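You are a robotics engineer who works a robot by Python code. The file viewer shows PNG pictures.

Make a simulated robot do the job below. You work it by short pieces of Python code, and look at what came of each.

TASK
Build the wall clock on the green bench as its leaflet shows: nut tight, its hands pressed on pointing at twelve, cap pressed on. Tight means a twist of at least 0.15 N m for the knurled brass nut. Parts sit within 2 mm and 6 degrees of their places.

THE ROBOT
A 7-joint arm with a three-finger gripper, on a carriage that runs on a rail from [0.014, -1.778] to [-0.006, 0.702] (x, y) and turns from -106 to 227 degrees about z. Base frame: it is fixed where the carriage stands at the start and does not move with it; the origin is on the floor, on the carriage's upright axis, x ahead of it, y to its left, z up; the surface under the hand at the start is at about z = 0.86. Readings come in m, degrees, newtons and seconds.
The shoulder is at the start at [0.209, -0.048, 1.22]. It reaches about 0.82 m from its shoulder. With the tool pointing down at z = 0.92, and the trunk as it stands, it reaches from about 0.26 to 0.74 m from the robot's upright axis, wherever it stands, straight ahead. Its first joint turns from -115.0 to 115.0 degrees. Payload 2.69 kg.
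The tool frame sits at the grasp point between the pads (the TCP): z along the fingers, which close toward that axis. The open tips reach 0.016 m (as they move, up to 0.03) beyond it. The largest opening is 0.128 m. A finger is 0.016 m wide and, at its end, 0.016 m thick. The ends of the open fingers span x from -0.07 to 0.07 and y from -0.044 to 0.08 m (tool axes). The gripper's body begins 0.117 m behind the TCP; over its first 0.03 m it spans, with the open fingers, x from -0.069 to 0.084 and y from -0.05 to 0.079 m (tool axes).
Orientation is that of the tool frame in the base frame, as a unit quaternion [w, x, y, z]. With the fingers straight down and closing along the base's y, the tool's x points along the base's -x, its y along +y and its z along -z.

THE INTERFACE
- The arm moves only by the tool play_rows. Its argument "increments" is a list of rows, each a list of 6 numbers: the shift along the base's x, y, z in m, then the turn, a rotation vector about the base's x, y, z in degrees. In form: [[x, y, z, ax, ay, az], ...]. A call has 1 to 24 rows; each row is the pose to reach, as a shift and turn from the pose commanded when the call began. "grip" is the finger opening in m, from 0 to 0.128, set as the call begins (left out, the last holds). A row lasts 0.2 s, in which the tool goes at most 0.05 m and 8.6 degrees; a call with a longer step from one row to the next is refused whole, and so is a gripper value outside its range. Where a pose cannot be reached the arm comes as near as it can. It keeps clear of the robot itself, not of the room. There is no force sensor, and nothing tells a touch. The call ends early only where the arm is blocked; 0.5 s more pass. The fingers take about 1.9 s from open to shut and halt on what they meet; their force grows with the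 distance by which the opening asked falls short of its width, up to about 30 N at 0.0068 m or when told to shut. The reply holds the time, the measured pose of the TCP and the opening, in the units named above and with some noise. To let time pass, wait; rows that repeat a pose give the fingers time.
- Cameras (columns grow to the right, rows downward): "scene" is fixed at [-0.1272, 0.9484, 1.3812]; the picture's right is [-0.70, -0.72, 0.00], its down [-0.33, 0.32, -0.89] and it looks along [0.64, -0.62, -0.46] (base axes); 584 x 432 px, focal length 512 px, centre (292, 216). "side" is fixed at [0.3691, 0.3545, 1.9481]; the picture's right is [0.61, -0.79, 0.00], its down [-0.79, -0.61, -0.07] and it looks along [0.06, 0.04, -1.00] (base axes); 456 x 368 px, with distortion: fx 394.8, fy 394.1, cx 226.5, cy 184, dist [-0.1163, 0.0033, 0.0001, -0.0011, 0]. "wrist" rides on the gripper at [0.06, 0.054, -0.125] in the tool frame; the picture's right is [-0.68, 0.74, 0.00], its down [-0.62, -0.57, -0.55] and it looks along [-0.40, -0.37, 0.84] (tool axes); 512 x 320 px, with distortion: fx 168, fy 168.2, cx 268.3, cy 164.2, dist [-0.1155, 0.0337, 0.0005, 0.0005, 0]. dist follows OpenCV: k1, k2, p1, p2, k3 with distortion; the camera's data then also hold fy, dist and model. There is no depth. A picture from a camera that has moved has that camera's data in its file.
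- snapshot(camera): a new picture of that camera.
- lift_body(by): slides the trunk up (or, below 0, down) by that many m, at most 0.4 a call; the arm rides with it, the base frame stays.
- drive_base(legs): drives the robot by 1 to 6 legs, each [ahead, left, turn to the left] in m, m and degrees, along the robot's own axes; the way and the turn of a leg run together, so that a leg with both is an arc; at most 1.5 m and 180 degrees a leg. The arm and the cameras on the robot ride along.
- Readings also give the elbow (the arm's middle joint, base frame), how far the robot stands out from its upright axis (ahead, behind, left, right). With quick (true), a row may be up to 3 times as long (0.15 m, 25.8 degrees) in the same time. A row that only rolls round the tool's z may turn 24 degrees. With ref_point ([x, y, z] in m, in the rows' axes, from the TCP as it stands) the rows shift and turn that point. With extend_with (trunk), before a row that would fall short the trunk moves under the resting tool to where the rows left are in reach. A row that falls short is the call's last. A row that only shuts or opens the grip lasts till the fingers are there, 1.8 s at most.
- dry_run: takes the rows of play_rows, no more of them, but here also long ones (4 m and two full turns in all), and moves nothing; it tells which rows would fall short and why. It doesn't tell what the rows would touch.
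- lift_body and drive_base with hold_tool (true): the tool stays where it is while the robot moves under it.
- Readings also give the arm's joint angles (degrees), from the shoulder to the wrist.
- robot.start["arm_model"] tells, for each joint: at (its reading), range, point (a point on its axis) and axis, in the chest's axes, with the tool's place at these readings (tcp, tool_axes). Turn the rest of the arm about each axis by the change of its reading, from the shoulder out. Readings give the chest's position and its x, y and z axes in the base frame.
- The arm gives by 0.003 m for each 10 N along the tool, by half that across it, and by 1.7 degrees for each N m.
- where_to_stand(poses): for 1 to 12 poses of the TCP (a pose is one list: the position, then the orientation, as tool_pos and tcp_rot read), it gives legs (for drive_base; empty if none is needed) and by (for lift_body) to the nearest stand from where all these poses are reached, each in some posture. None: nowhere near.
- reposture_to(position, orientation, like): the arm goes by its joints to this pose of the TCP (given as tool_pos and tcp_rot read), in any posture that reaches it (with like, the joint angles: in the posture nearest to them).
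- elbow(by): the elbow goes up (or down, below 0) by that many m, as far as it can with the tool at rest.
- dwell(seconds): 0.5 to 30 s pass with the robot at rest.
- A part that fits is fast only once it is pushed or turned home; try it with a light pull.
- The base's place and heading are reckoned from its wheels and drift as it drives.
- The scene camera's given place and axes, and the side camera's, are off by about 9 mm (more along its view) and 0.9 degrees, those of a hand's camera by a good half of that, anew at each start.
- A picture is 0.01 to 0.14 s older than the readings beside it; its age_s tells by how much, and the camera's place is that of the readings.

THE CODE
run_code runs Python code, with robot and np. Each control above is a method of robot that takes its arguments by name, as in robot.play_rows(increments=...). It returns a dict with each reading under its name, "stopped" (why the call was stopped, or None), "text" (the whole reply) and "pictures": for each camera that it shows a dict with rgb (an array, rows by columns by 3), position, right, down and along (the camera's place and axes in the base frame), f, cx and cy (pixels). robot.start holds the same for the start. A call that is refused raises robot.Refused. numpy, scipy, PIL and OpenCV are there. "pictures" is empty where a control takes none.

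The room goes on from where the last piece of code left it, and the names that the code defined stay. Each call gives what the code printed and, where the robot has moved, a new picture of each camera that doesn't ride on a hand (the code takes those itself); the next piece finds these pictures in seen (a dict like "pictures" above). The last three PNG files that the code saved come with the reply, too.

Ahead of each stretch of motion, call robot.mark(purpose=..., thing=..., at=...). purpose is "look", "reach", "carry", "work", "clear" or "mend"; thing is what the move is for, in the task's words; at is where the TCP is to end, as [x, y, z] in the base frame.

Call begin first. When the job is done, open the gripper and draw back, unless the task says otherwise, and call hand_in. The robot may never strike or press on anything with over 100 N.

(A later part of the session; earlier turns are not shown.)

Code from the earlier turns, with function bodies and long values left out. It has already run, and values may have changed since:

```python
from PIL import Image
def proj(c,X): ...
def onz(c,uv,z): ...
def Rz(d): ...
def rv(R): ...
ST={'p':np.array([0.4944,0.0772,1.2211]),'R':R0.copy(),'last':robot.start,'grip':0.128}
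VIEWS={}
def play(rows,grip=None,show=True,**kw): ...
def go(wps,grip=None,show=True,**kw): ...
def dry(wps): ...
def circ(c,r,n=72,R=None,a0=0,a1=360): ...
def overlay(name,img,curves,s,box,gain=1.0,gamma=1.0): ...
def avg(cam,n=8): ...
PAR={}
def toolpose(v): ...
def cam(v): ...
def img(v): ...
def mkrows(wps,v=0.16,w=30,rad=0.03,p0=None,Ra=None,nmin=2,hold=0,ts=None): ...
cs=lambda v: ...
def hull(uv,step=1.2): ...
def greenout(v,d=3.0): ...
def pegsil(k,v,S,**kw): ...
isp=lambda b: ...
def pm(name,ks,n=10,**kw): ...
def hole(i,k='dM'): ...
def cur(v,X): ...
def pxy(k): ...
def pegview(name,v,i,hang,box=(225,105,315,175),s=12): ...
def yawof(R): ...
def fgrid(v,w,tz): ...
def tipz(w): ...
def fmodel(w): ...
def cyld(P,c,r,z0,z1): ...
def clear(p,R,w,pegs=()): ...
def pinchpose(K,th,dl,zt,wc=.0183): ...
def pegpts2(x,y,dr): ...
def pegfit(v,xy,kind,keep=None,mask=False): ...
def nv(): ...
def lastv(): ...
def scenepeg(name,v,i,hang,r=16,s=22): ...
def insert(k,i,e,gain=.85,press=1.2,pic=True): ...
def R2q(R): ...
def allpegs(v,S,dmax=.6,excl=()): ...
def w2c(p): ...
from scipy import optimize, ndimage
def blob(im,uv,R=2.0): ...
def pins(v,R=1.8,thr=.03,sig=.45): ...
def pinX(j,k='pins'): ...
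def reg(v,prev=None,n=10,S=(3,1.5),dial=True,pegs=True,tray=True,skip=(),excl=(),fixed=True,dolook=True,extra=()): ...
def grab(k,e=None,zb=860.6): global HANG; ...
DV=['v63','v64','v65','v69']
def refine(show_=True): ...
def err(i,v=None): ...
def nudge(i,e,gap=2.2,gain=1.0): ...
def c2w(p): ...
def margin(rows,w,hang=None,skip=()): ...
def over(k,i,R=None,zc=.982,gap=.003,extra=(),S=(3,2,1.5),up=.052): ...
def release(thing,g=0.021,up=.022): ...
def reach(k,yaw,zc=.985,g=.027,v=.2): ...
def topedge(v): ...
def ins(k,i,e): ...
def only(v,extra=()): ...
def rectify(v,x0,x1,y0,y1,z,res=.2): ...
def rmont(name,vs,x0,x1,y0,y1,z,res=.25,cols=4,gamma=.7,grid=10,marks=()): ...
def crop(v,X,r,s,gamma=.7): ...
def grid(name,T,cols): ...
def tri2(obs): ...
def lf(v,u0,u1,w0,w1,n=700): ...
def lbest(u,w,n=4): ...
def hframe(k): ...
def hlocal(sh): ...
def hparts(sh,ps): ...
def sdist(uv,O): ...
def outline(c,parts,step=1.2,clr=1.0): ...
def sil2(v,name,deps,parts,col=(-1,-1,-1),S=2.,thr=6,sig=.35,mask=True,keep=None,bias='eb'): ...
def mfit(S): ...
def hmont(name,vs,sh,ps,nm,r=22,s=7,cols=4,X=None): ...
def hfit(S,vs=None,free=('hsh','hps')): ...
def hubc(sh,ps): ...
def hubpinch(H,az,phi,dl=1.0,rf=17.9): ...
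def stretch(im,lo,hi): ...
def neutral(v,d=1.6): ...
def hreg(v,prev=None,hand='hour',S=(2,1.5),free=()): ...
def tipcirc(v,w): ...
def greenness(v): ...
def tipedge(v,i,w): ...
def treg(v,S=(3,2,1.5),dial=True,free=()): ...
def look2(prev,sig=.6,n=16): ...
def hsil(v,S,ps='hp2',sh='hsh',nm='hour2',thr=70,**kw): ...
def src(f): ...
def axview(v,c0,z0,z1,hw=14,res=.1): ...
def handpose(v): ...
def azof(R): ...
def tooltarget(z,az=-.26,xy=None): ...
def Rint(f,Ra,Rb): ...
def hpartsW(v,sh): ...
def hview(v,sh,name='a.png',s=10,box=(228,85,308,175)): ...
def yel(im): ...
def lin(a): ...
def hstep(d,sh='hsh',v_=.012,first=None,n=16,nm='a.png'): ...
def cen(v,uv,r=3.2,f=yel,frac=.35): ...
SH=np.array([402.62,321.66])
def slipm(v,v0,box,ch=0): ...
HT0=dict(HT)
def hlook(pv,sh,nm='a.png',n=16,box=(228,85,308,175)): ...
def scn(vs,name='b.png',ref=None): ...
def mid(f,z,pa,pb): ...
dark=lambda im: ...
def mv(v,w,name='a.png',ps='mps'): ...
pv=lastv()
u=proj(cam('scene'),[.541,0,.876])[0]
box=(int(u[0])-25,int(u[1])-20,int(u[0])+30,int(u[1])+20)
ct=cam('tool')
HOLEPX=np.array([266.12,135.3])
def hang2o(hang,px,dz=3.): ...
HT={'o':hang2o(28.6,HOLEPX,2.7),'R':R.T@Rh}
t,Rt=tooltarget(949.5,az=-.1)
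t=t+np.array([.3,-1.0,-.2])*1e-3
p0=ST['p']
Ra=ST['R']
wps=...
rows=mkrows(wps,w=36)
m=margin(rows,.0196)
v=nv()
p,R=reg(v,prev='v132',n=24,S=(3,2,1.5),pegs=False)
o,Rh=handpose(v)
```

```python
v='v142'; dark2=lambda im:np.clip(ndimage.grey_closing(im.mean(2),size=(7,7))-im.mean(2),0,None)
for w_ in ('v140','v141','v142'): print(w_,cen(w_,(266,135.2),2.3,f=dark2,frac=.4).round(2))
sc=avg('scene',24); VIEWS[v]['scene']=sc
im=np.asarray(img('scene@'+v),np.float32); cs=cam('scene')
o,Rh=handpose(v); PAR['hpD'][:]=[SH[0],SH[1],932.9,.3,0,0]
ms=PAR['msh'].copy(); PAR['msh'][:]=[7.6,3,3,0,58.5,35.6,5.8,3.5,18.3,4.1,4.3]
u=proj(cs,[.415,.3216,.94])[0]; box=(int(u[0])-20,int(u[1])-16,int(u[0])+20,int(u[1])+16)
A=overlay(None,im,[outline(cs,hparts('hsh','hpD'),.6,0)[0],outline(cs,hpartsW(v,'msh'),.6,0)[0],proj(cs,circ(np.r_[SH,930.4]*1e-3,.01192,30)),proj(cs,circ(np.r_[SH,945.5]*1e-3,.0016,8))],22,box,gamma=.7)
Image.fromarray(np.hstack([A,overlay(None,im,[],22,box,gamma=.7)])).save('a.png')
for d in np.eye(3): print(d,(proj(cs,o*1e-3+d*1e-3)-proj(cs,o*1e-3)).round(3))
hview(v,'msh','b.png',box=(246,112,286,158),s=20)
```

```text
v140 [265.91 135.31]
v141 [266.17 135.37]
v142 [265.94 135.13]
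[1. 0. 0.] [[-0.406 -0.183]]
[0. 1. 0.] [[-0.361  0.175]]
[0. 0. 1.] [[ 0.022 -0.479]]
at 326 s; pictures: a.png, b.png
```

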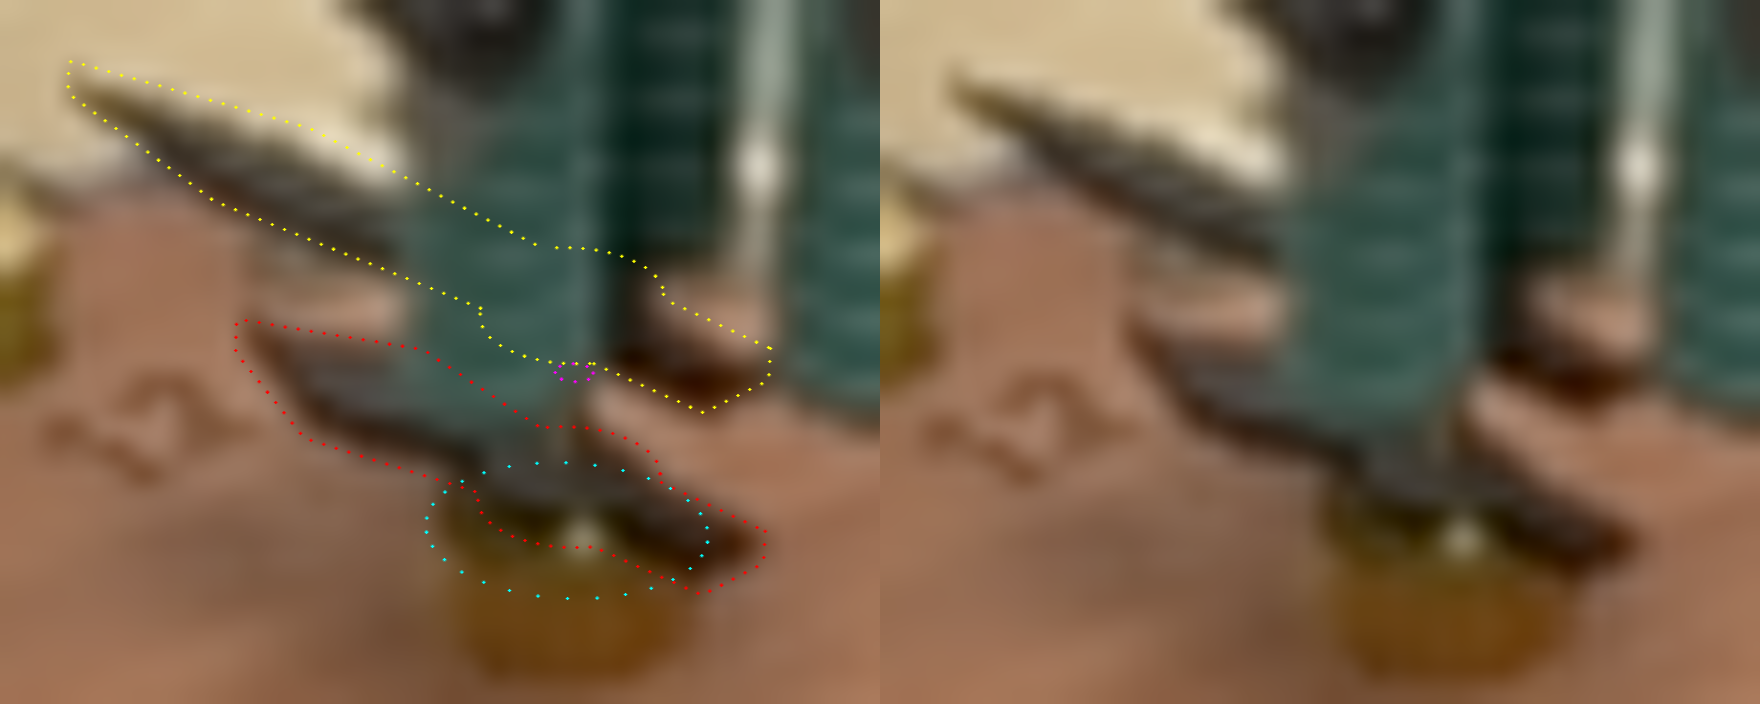

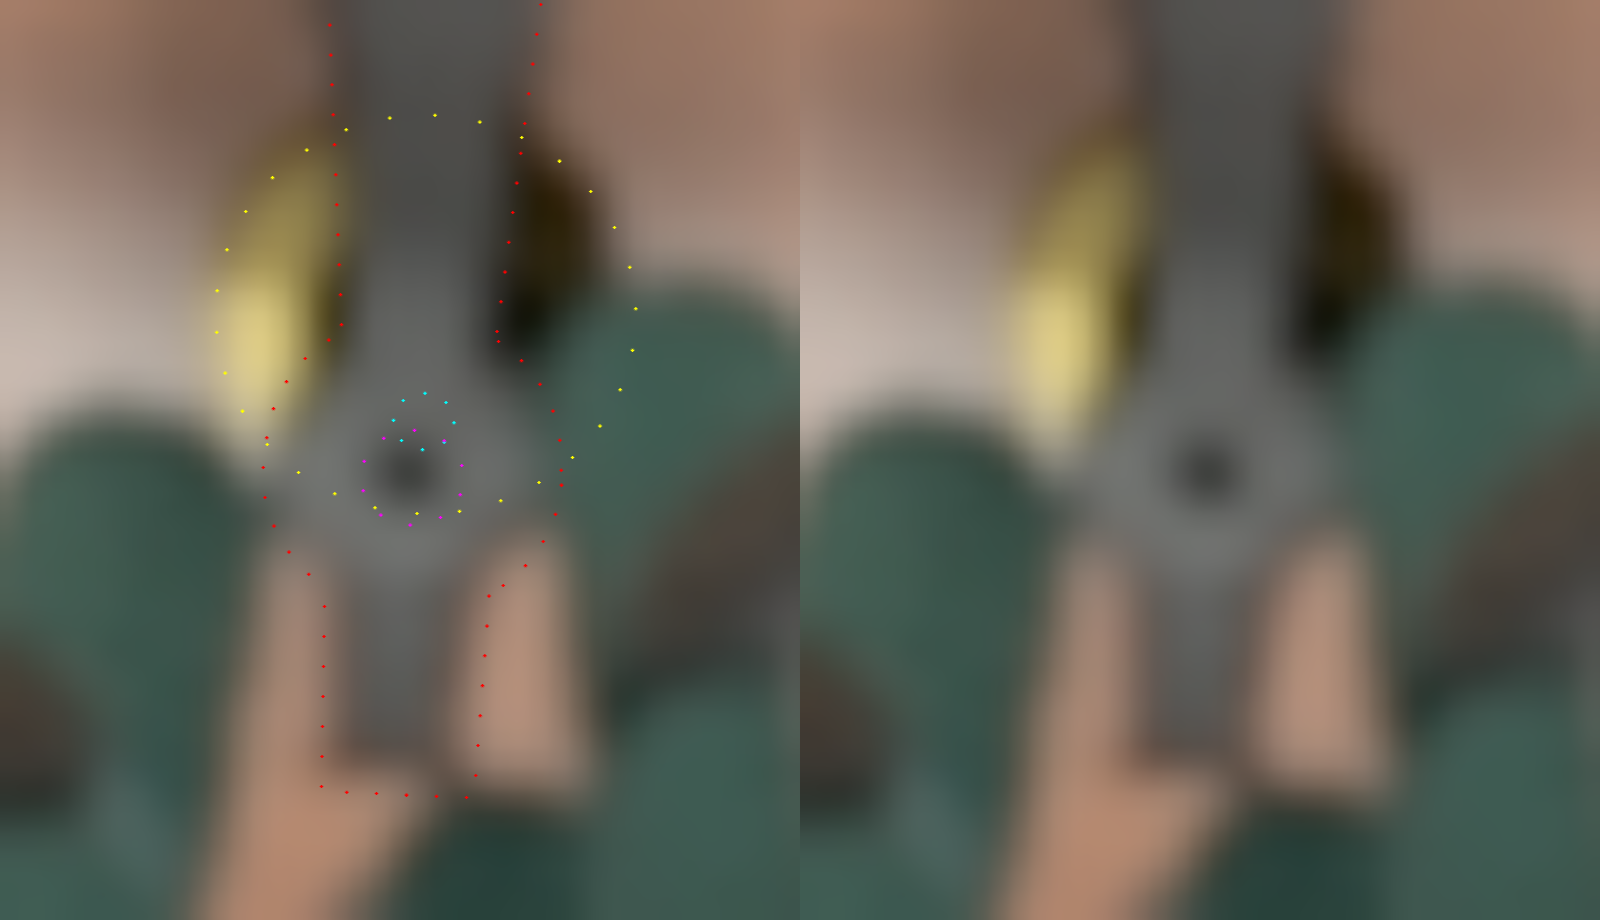

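```python
HT['o']=hang2o(28.8,(265.97,135.17),3.); o,Rh=handpose('v142'); e=o[:2]-SH; print(HT['o'].round(2),o.round(2),e.round(2))
robot.mark(purpose='work',thing='minute hand',at=[float(x) for x in ST['p']+[-e[0]*1e-3,-e[1]*1e-3,-.012]])
p0=ST['p'].copy(); d=np.r_[-e*.85-[0,-.1],0]*1e-3; pv=lastv()
go([(p0+d+[0,0,-.002],None,.006),(p0+d+[0,0,-(o[2]-943.6)*1e-3],None,.007)])
v=hlook(pv,'msh',box=(240,105,292,160)); hview(v,'msh','a.png',box=(246,112,286,158),s=20); scn(['v142',v])
```

```text
[ 7.77  5.14 28.8 ] [402.98 322.34 950.33] [0.36 0.68]
t 327.9 cmd [0.393  0.3217 0.973 ] meas-cmd mm [ 0.8 -4.4 -1.6] deg [ 0.09 -0.52  0.21] w 0.0196 q [-37.2, 4.8, 5.7, 132.4, -13.2, 48.2, 154.8] chest 1.1199  
dv_v143 [ 0.51  1.16  0.63 -0.08 -0.16 -0.03] +- [0.17 0.19 0.19 0.12 0.14 0.06]
  pins 27 [-0.04  0.08] [0.11 0.13]
v143 hub [403.2  321.38 943.32] err [ 0.58 -0.28] az -0.13 tilt [-0.08 -0.16 -0.  ]
at 328 s; pictures: scene, side, a.png, b.png
```

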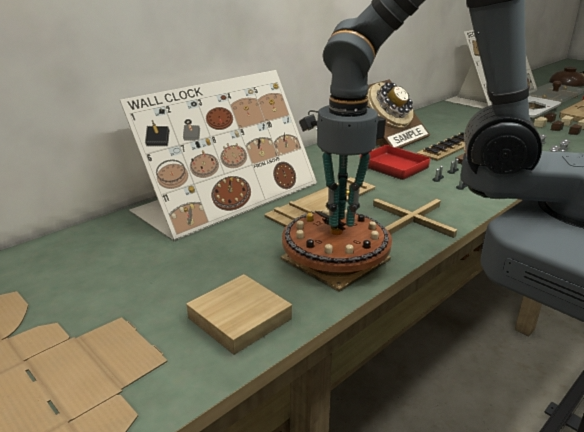

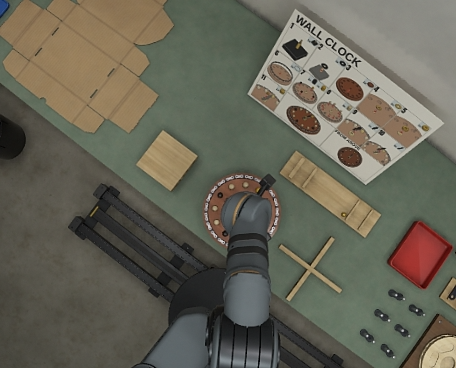

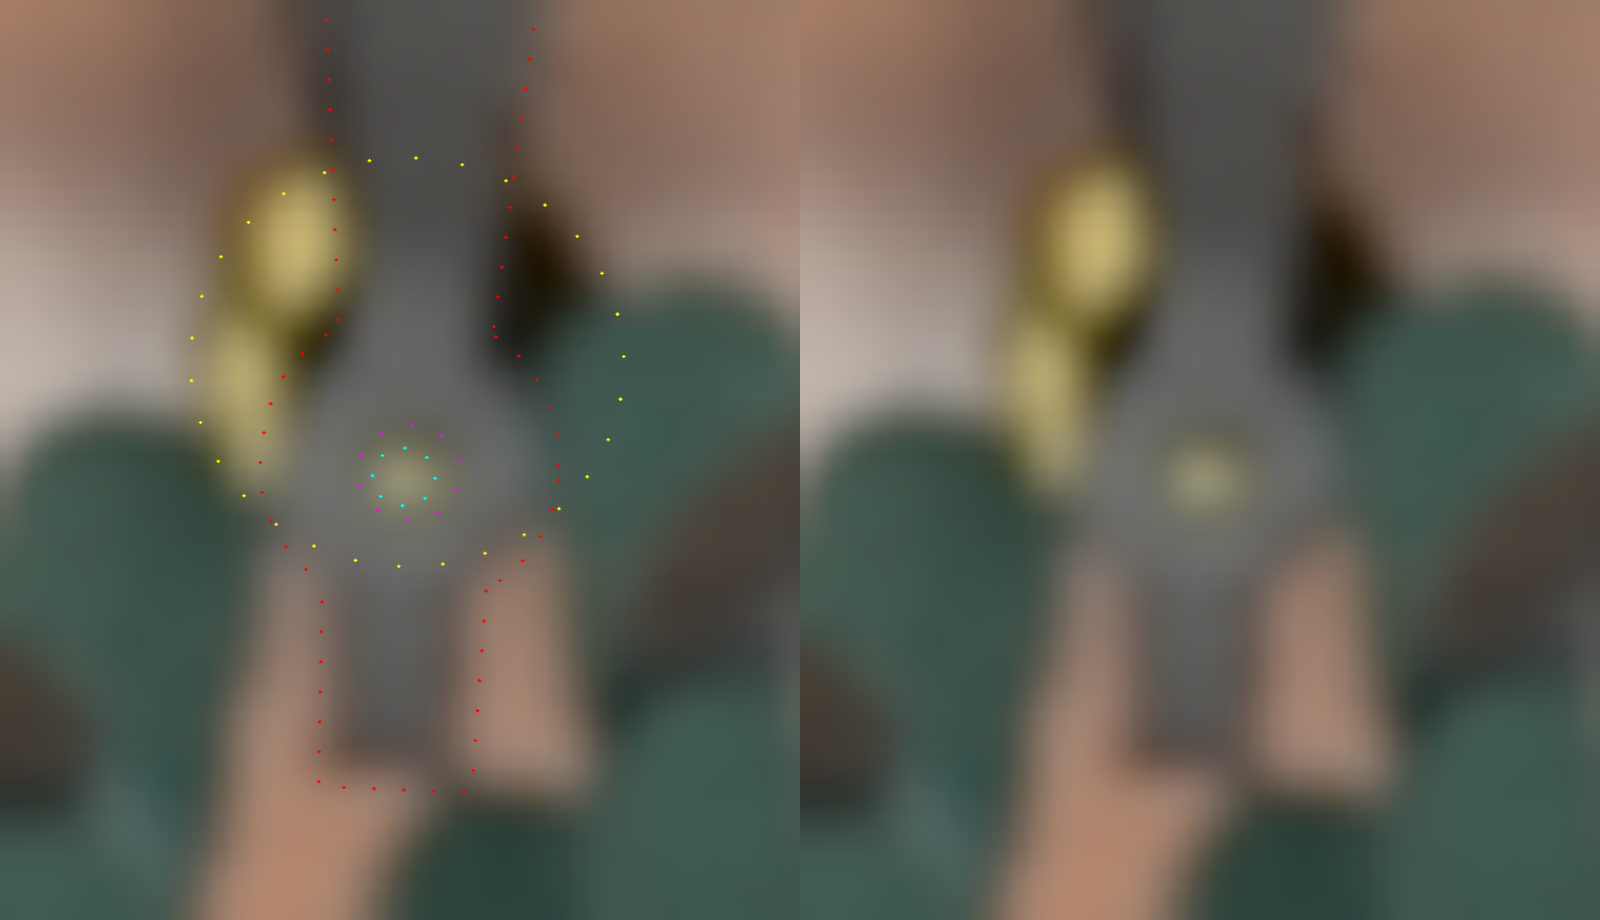

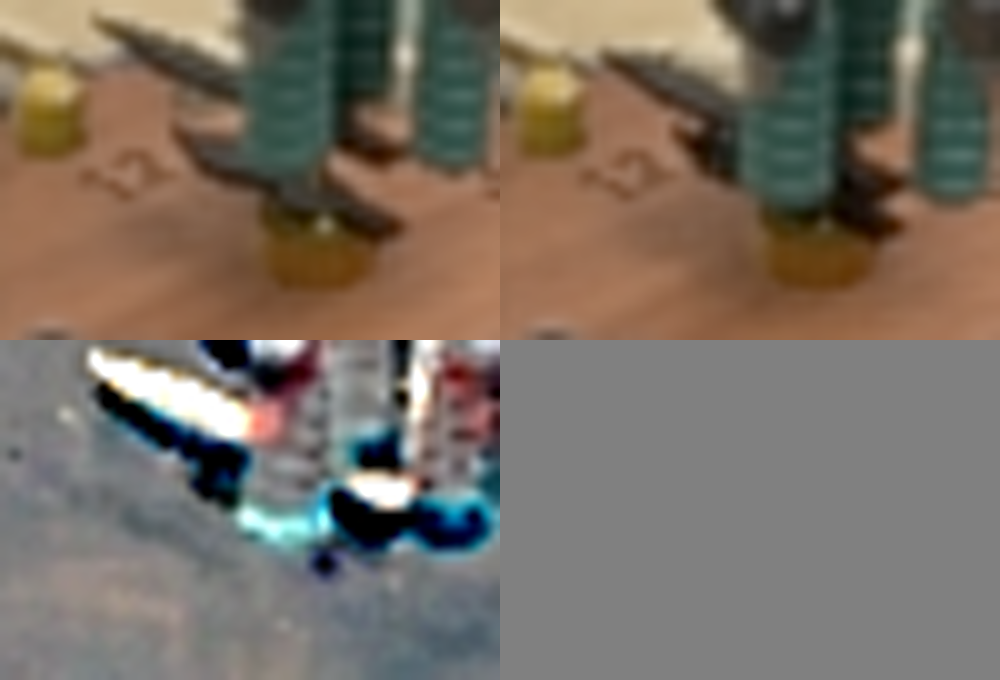

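```python
p0=ST['p'].copy(); pv=lastv(); go([(p0+[-.0004,.0002,-.0075],None,.007)])
v=hlook(pv,'msh',box=(228,62,308,162)); hview(v,'msh','a.png',box=(228,62,308,162),s=9); scn(['v137','v143',v])
print('tail',slipm(v,'v143',(260,145,270,151)))
```

```text
t 329.4 cmd [0.3926 0.3219 0.9655] meas-cmd mm [ 1.5 -4.3  2.7] deg [ 0.07 -0.78  0.21] w 0.0196 q [-37.4, 5.0, 6.3, 133.2, -12.9, 46.4, 155.4] chest 1.1181  
dv_v144 [ 0.95  1.02  3.32 -0.07 -0.45  0.04] +- [0.15 0.18 0.17 0.12 0.13 0.06]
  pins 29 [-0.05  0.16] [0.12 0.13]
v144 hub [403.39 321.48 938.55] err [ 0.77 -0.18] az -0.06 tilt [-0.07 -0.45 -0.  ]
tail [ 0.06 -0.14]
at 329 s; pictures: scene, side, a.png, b.png
```

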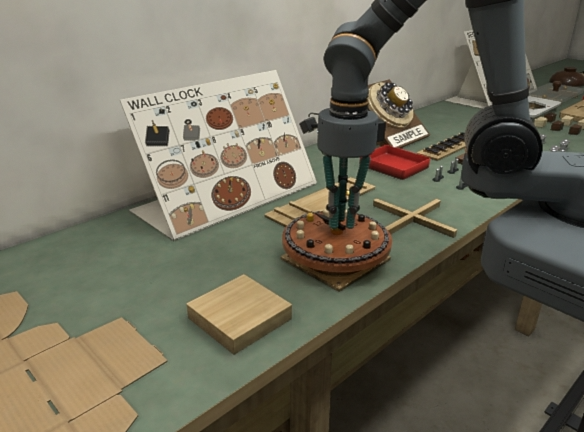

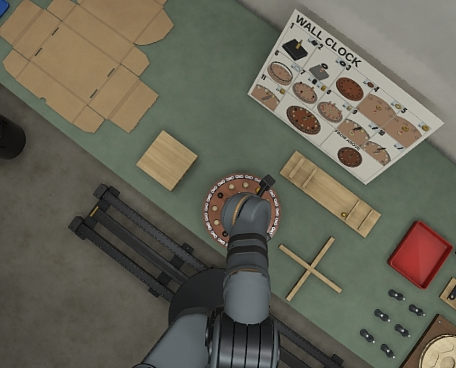

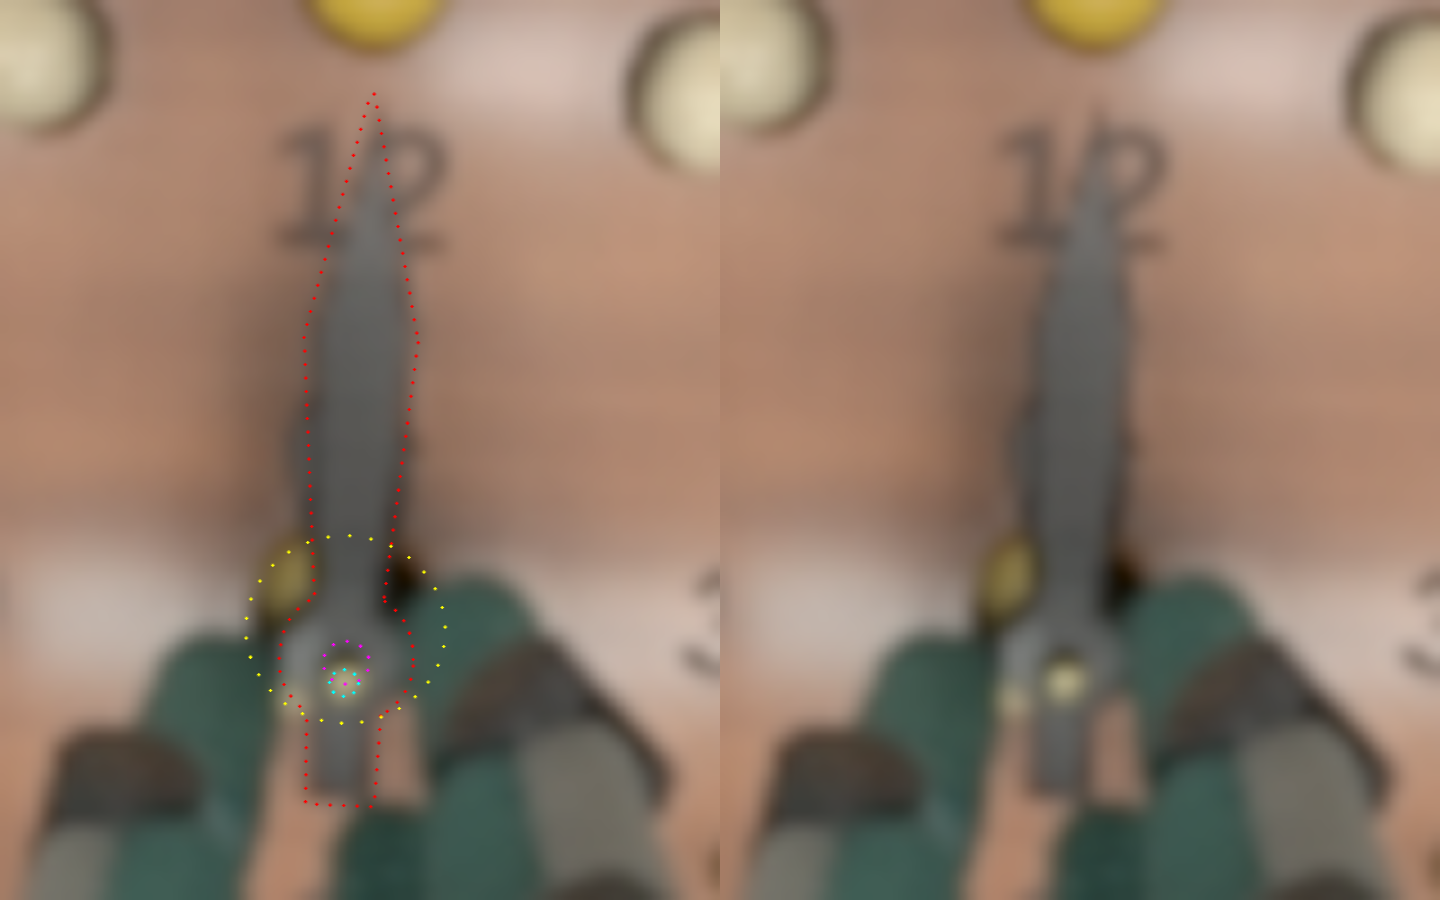

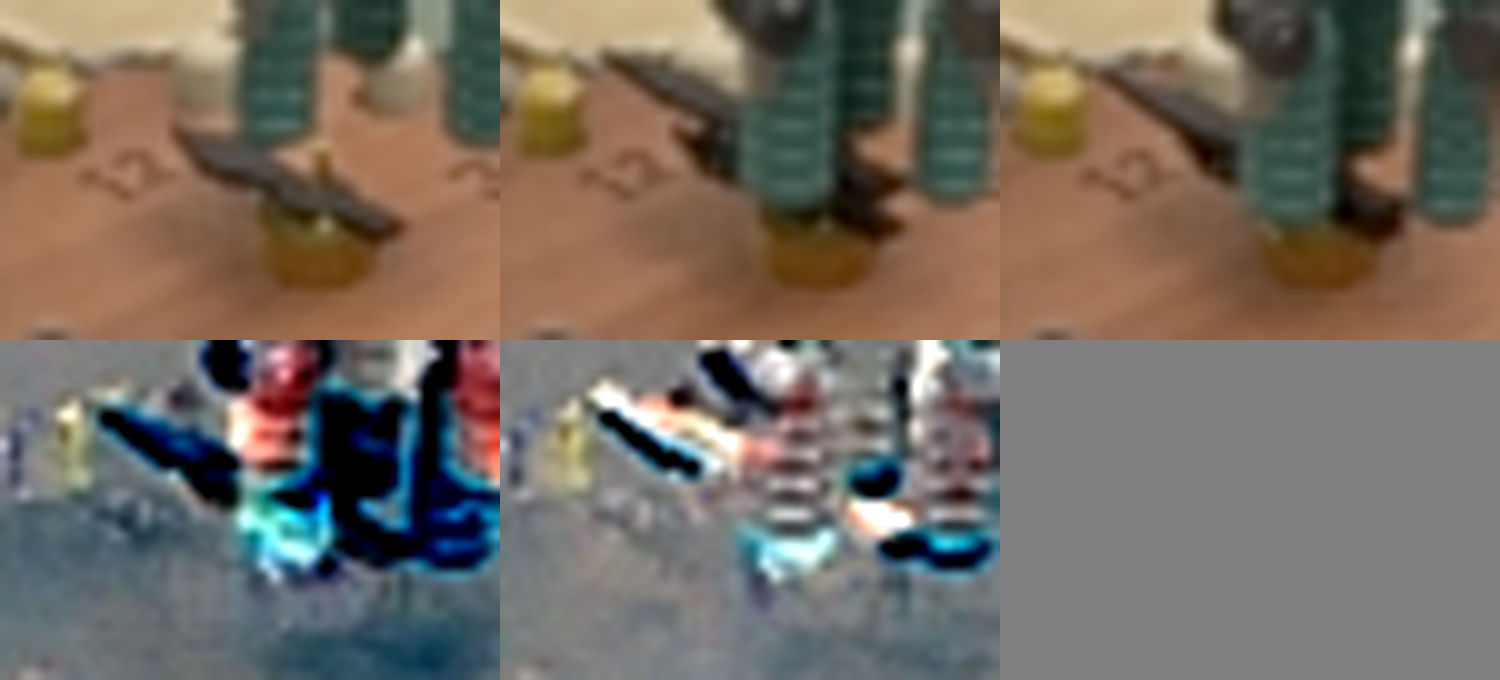

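```python
p0=ST['p'].copy(); pv=lastv(); go([(p0+[.0002,0,-.002],None,.004)])
v=hlook(pv,'msh',box=(228,62,308,162)); hview(v,'msh','a.png',box=(228,62,308,162),s=9); scn(['v143','v144',v])
print('tail',slipm(v,'v144',(260,145,270,151)))
```

```text
t 330.3 cmd [0.3928 0.3219 0.9635] meas-cmd mm [ 1.7 -4.7  2.3] deg [ 0.16 -0.99  0.21] w 0.0196 q [-37.5, 5.0, 6.4, 133.4, -12.8, 46.0, 155.5] chest 1.118  
dv_v145 [ 0.68  1.    4.32 -0.06 -0.48  0.17] +- [0.15 0.18 0.18 0.12 0.13 0.06]
  pins 29 [-0.03  0.16] [0.15 0.16]
v145 hub [403.34 321.5  937.56] err [ 0.72 -0.16] az 0.07 tilt [-0.06 -0.48 -0.  ]
tail [-0.2   0.01]
at 330 s; pictures: scene, side, a.png, b.png
```

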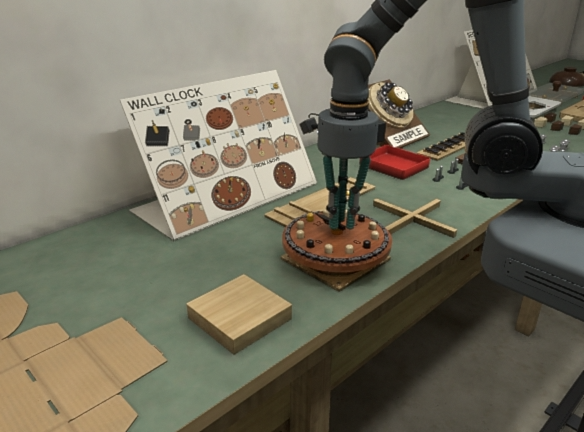

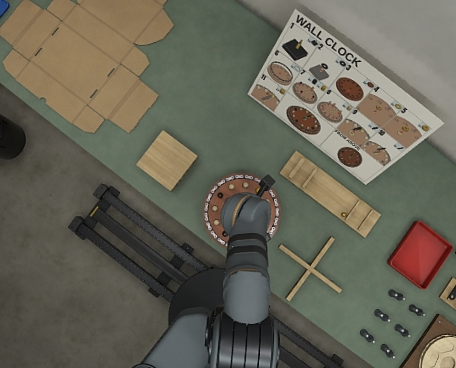

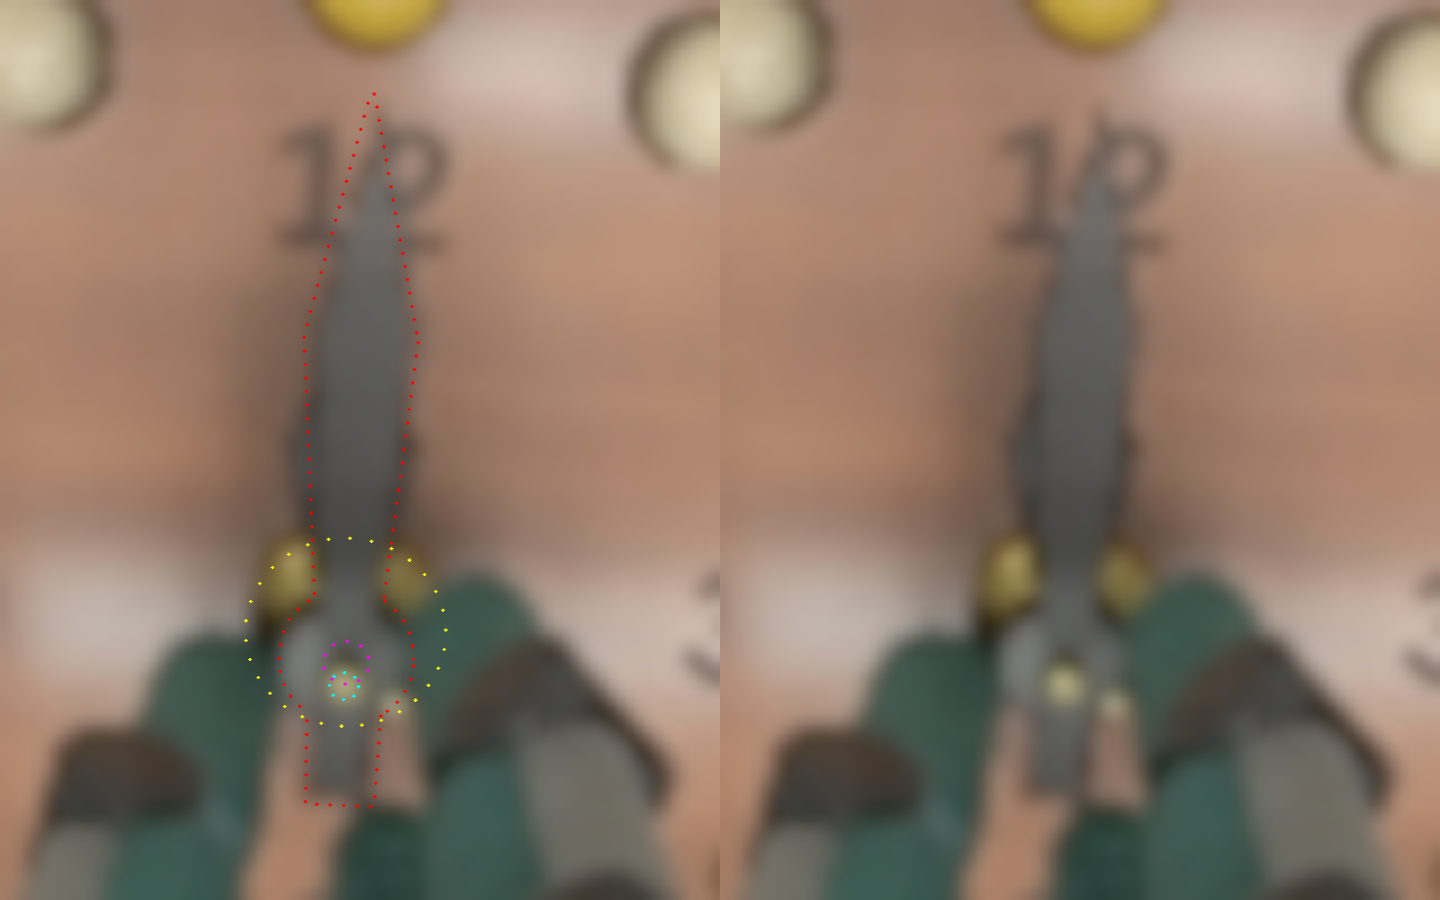

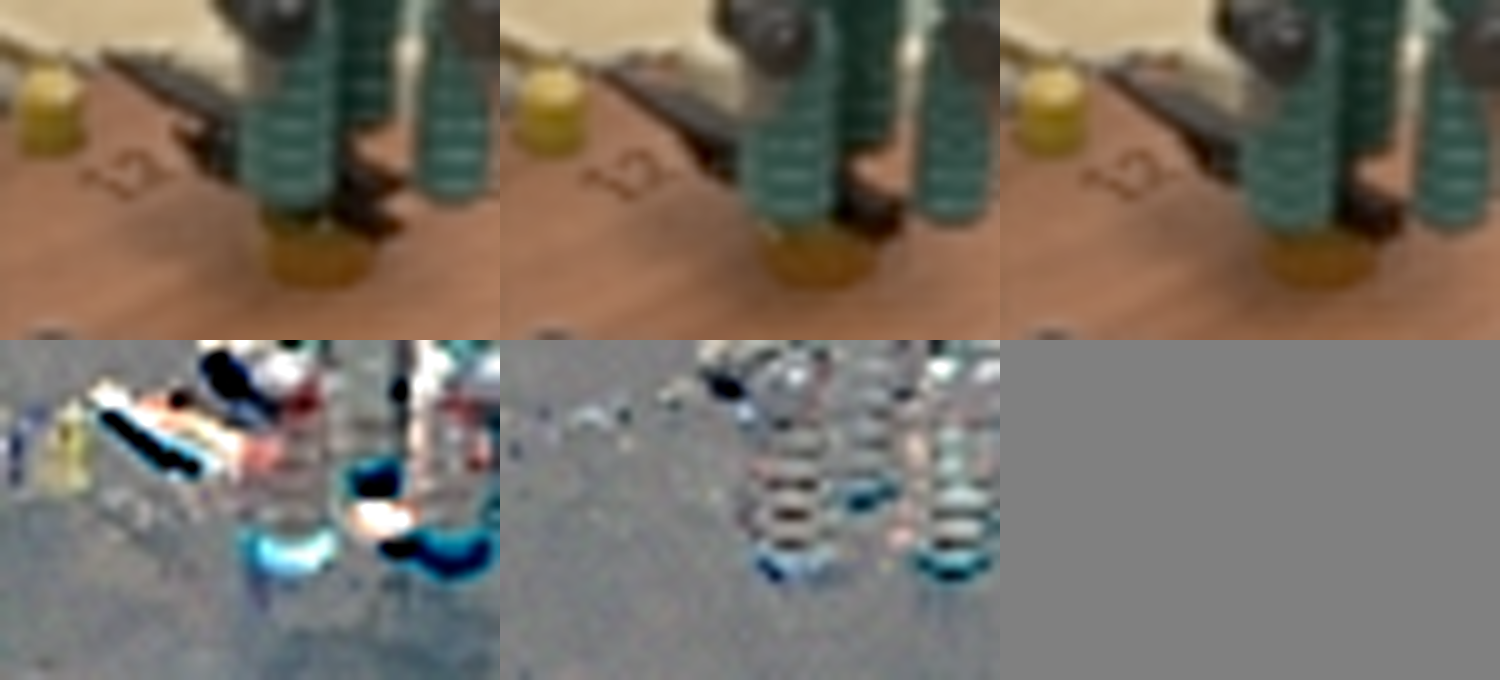

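```python
p0=ST['p'].copy(); pv=lastv(); go([(p0+[.0002,0,.0048],None,.007)])
v=hlook(pv,'msh',box=(228,62,308,162)); hview(v,'msh','a.png',box=(228,62,308,162),s=9); scn(['v144','v145',v])
print('true rise',round(handpose(v)[0][2]-handpose('v145')[0][2],2))
```

```text
t 331.4 cmd [0.393  0.3219 0.9683] meas-cmd mm [ 1.5 -4.6 -2.5] deg [ 0.09 -0.52  0.36] w 0.0196 q [-37.3, 5.0, 6.4, 133.2, -12.7, 46.5, 155.1] chest 1.1179  
dv_v146 [ 0.51  0.96 -0.3  -0.08 -0.24  0.29] +- [0.15 0.17 0.17 0.12 0.13 0.06]
  pins 30 [-0.03  0.06] [0.15 0.14]
v146 hub [403.24 321.46 937.7 ] err [ 0.62 -0.2 ] az 0.19 tilt [-0.08 -0.24 -0.  ]
true rise 0.14
at 331 s; pictures: scene, side, a.png, b.png
```

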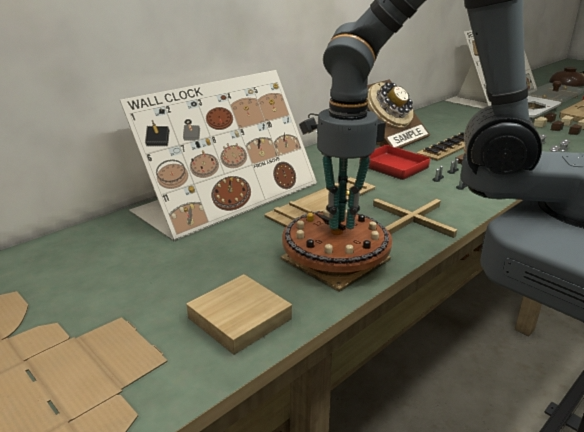

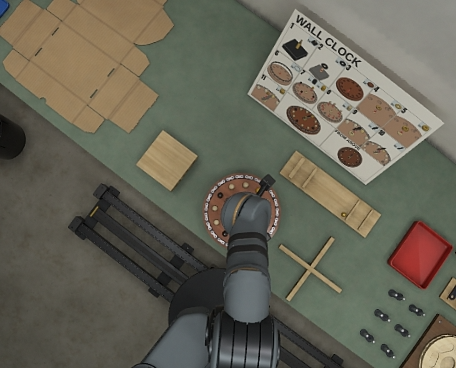

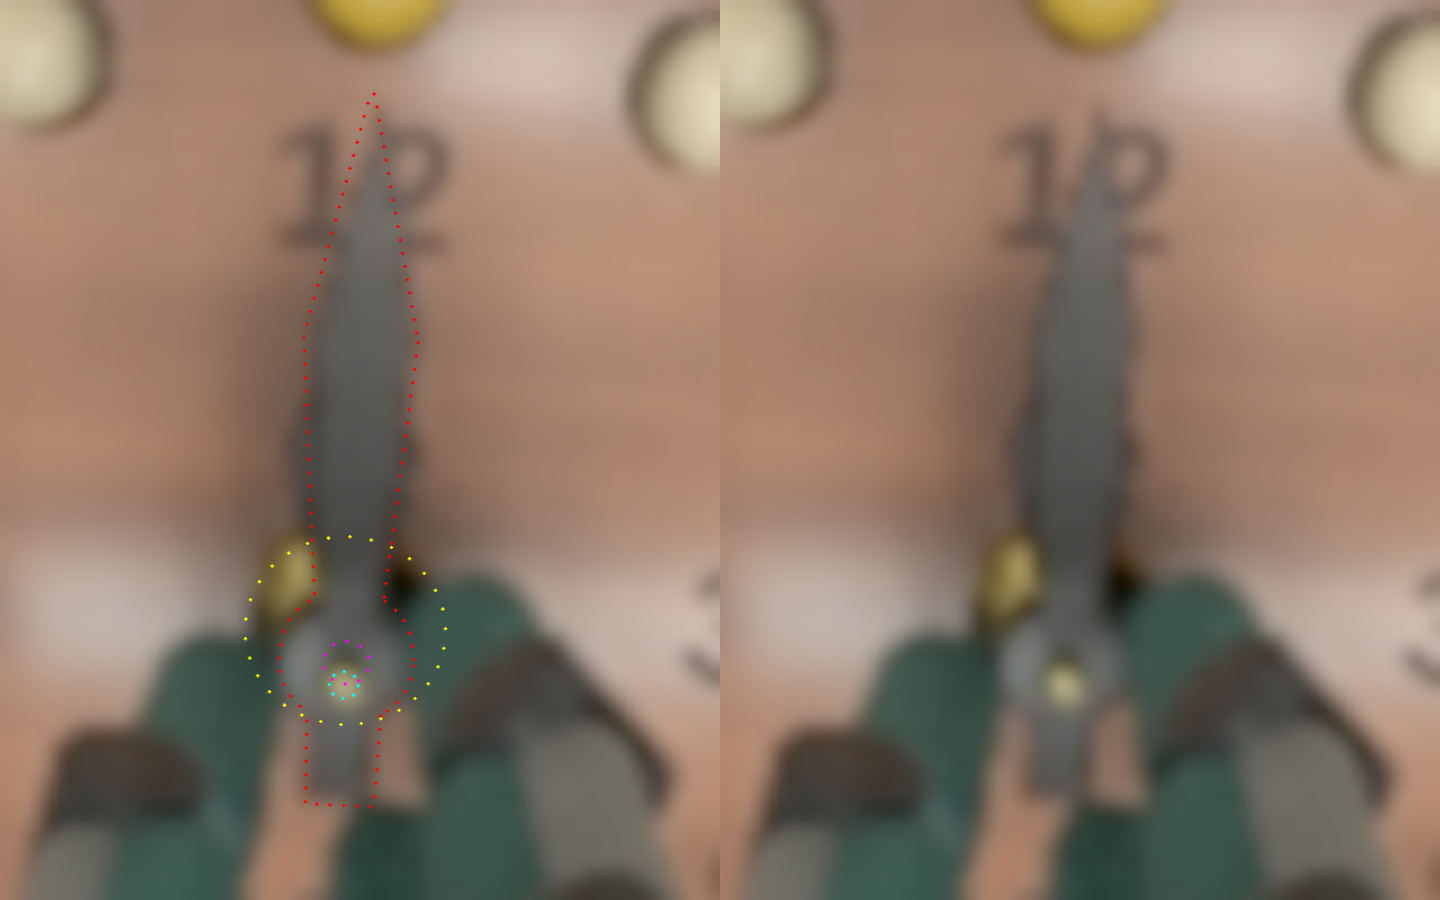

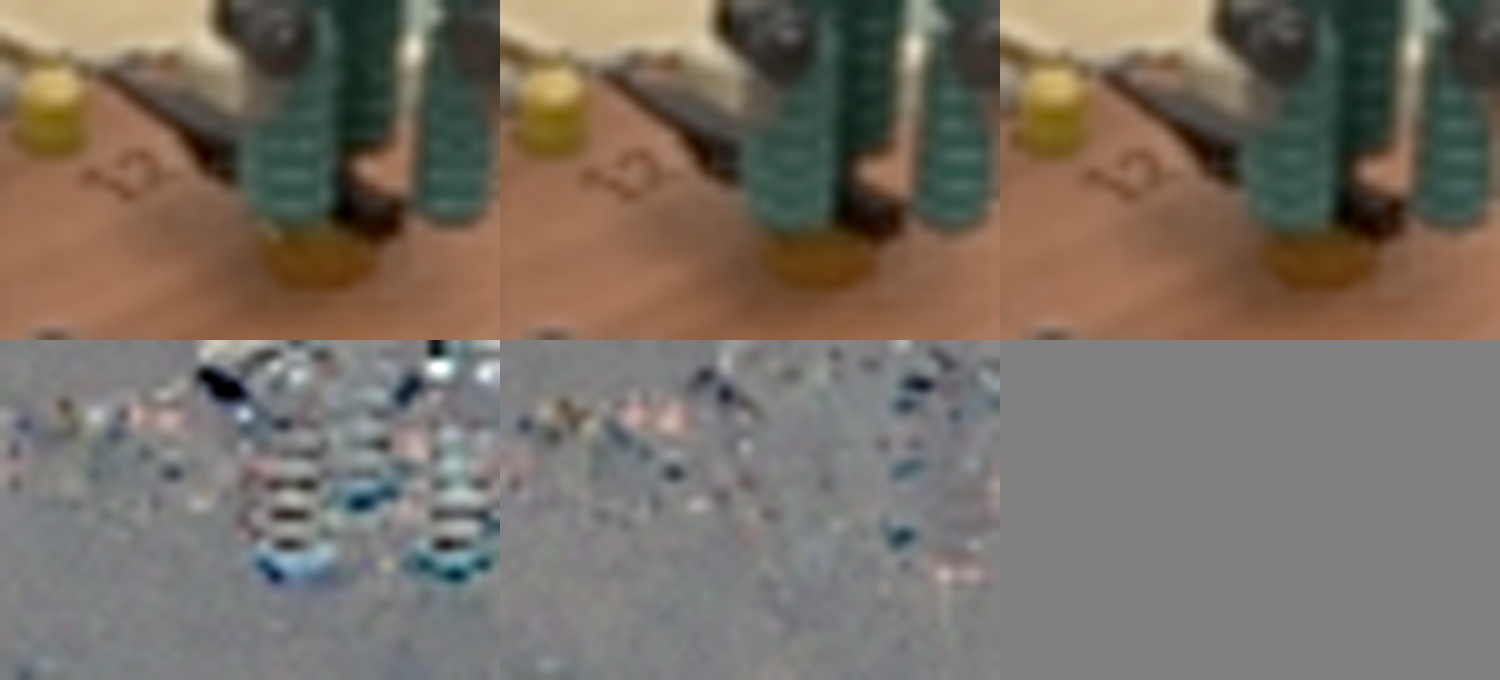

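```python
p0=ST['p'].copy(); pv=lastv(); go([(p0+[0,0,.0007],None,.002)],hold=1)
v=hlook(pv,'msh',box=(228,62,308,162)); hview(v,'msh','a.png',box=(228,62,308,162),s=9); scn(['v145','v146',v])
print('true rise',round(handpose(v)[0][2]-handpose('v145')[0][2],2))
```

```text
t 332.5 cmd [0.393  0.3219 0.969 ] meas-cmd mm [ 0.1 -3.5 -1.2] deg [ 0.09 -0.52  0.36] w 0.0196 q [-37.3, 5.0, 6.3, 133.0, -12.8, 46.9, 155.1] chest 1.118  
dv_v147 [ 0.49  0.97  0.17 -0.11 -0.21  0.28] +- [0.15 0.18 0.18 0.12 0.13 0.06]
  pins 27 [-0.05  0.08] [0.1  0.14]
v147 hub [403.21 321.45 938.86] err [ 0.59 -0.21] az 0.18 tilt [-0.11 -0.21 -0.  ]
true rise 1.3
at 333 s; pictures: scene, side, a.png, b.png
```

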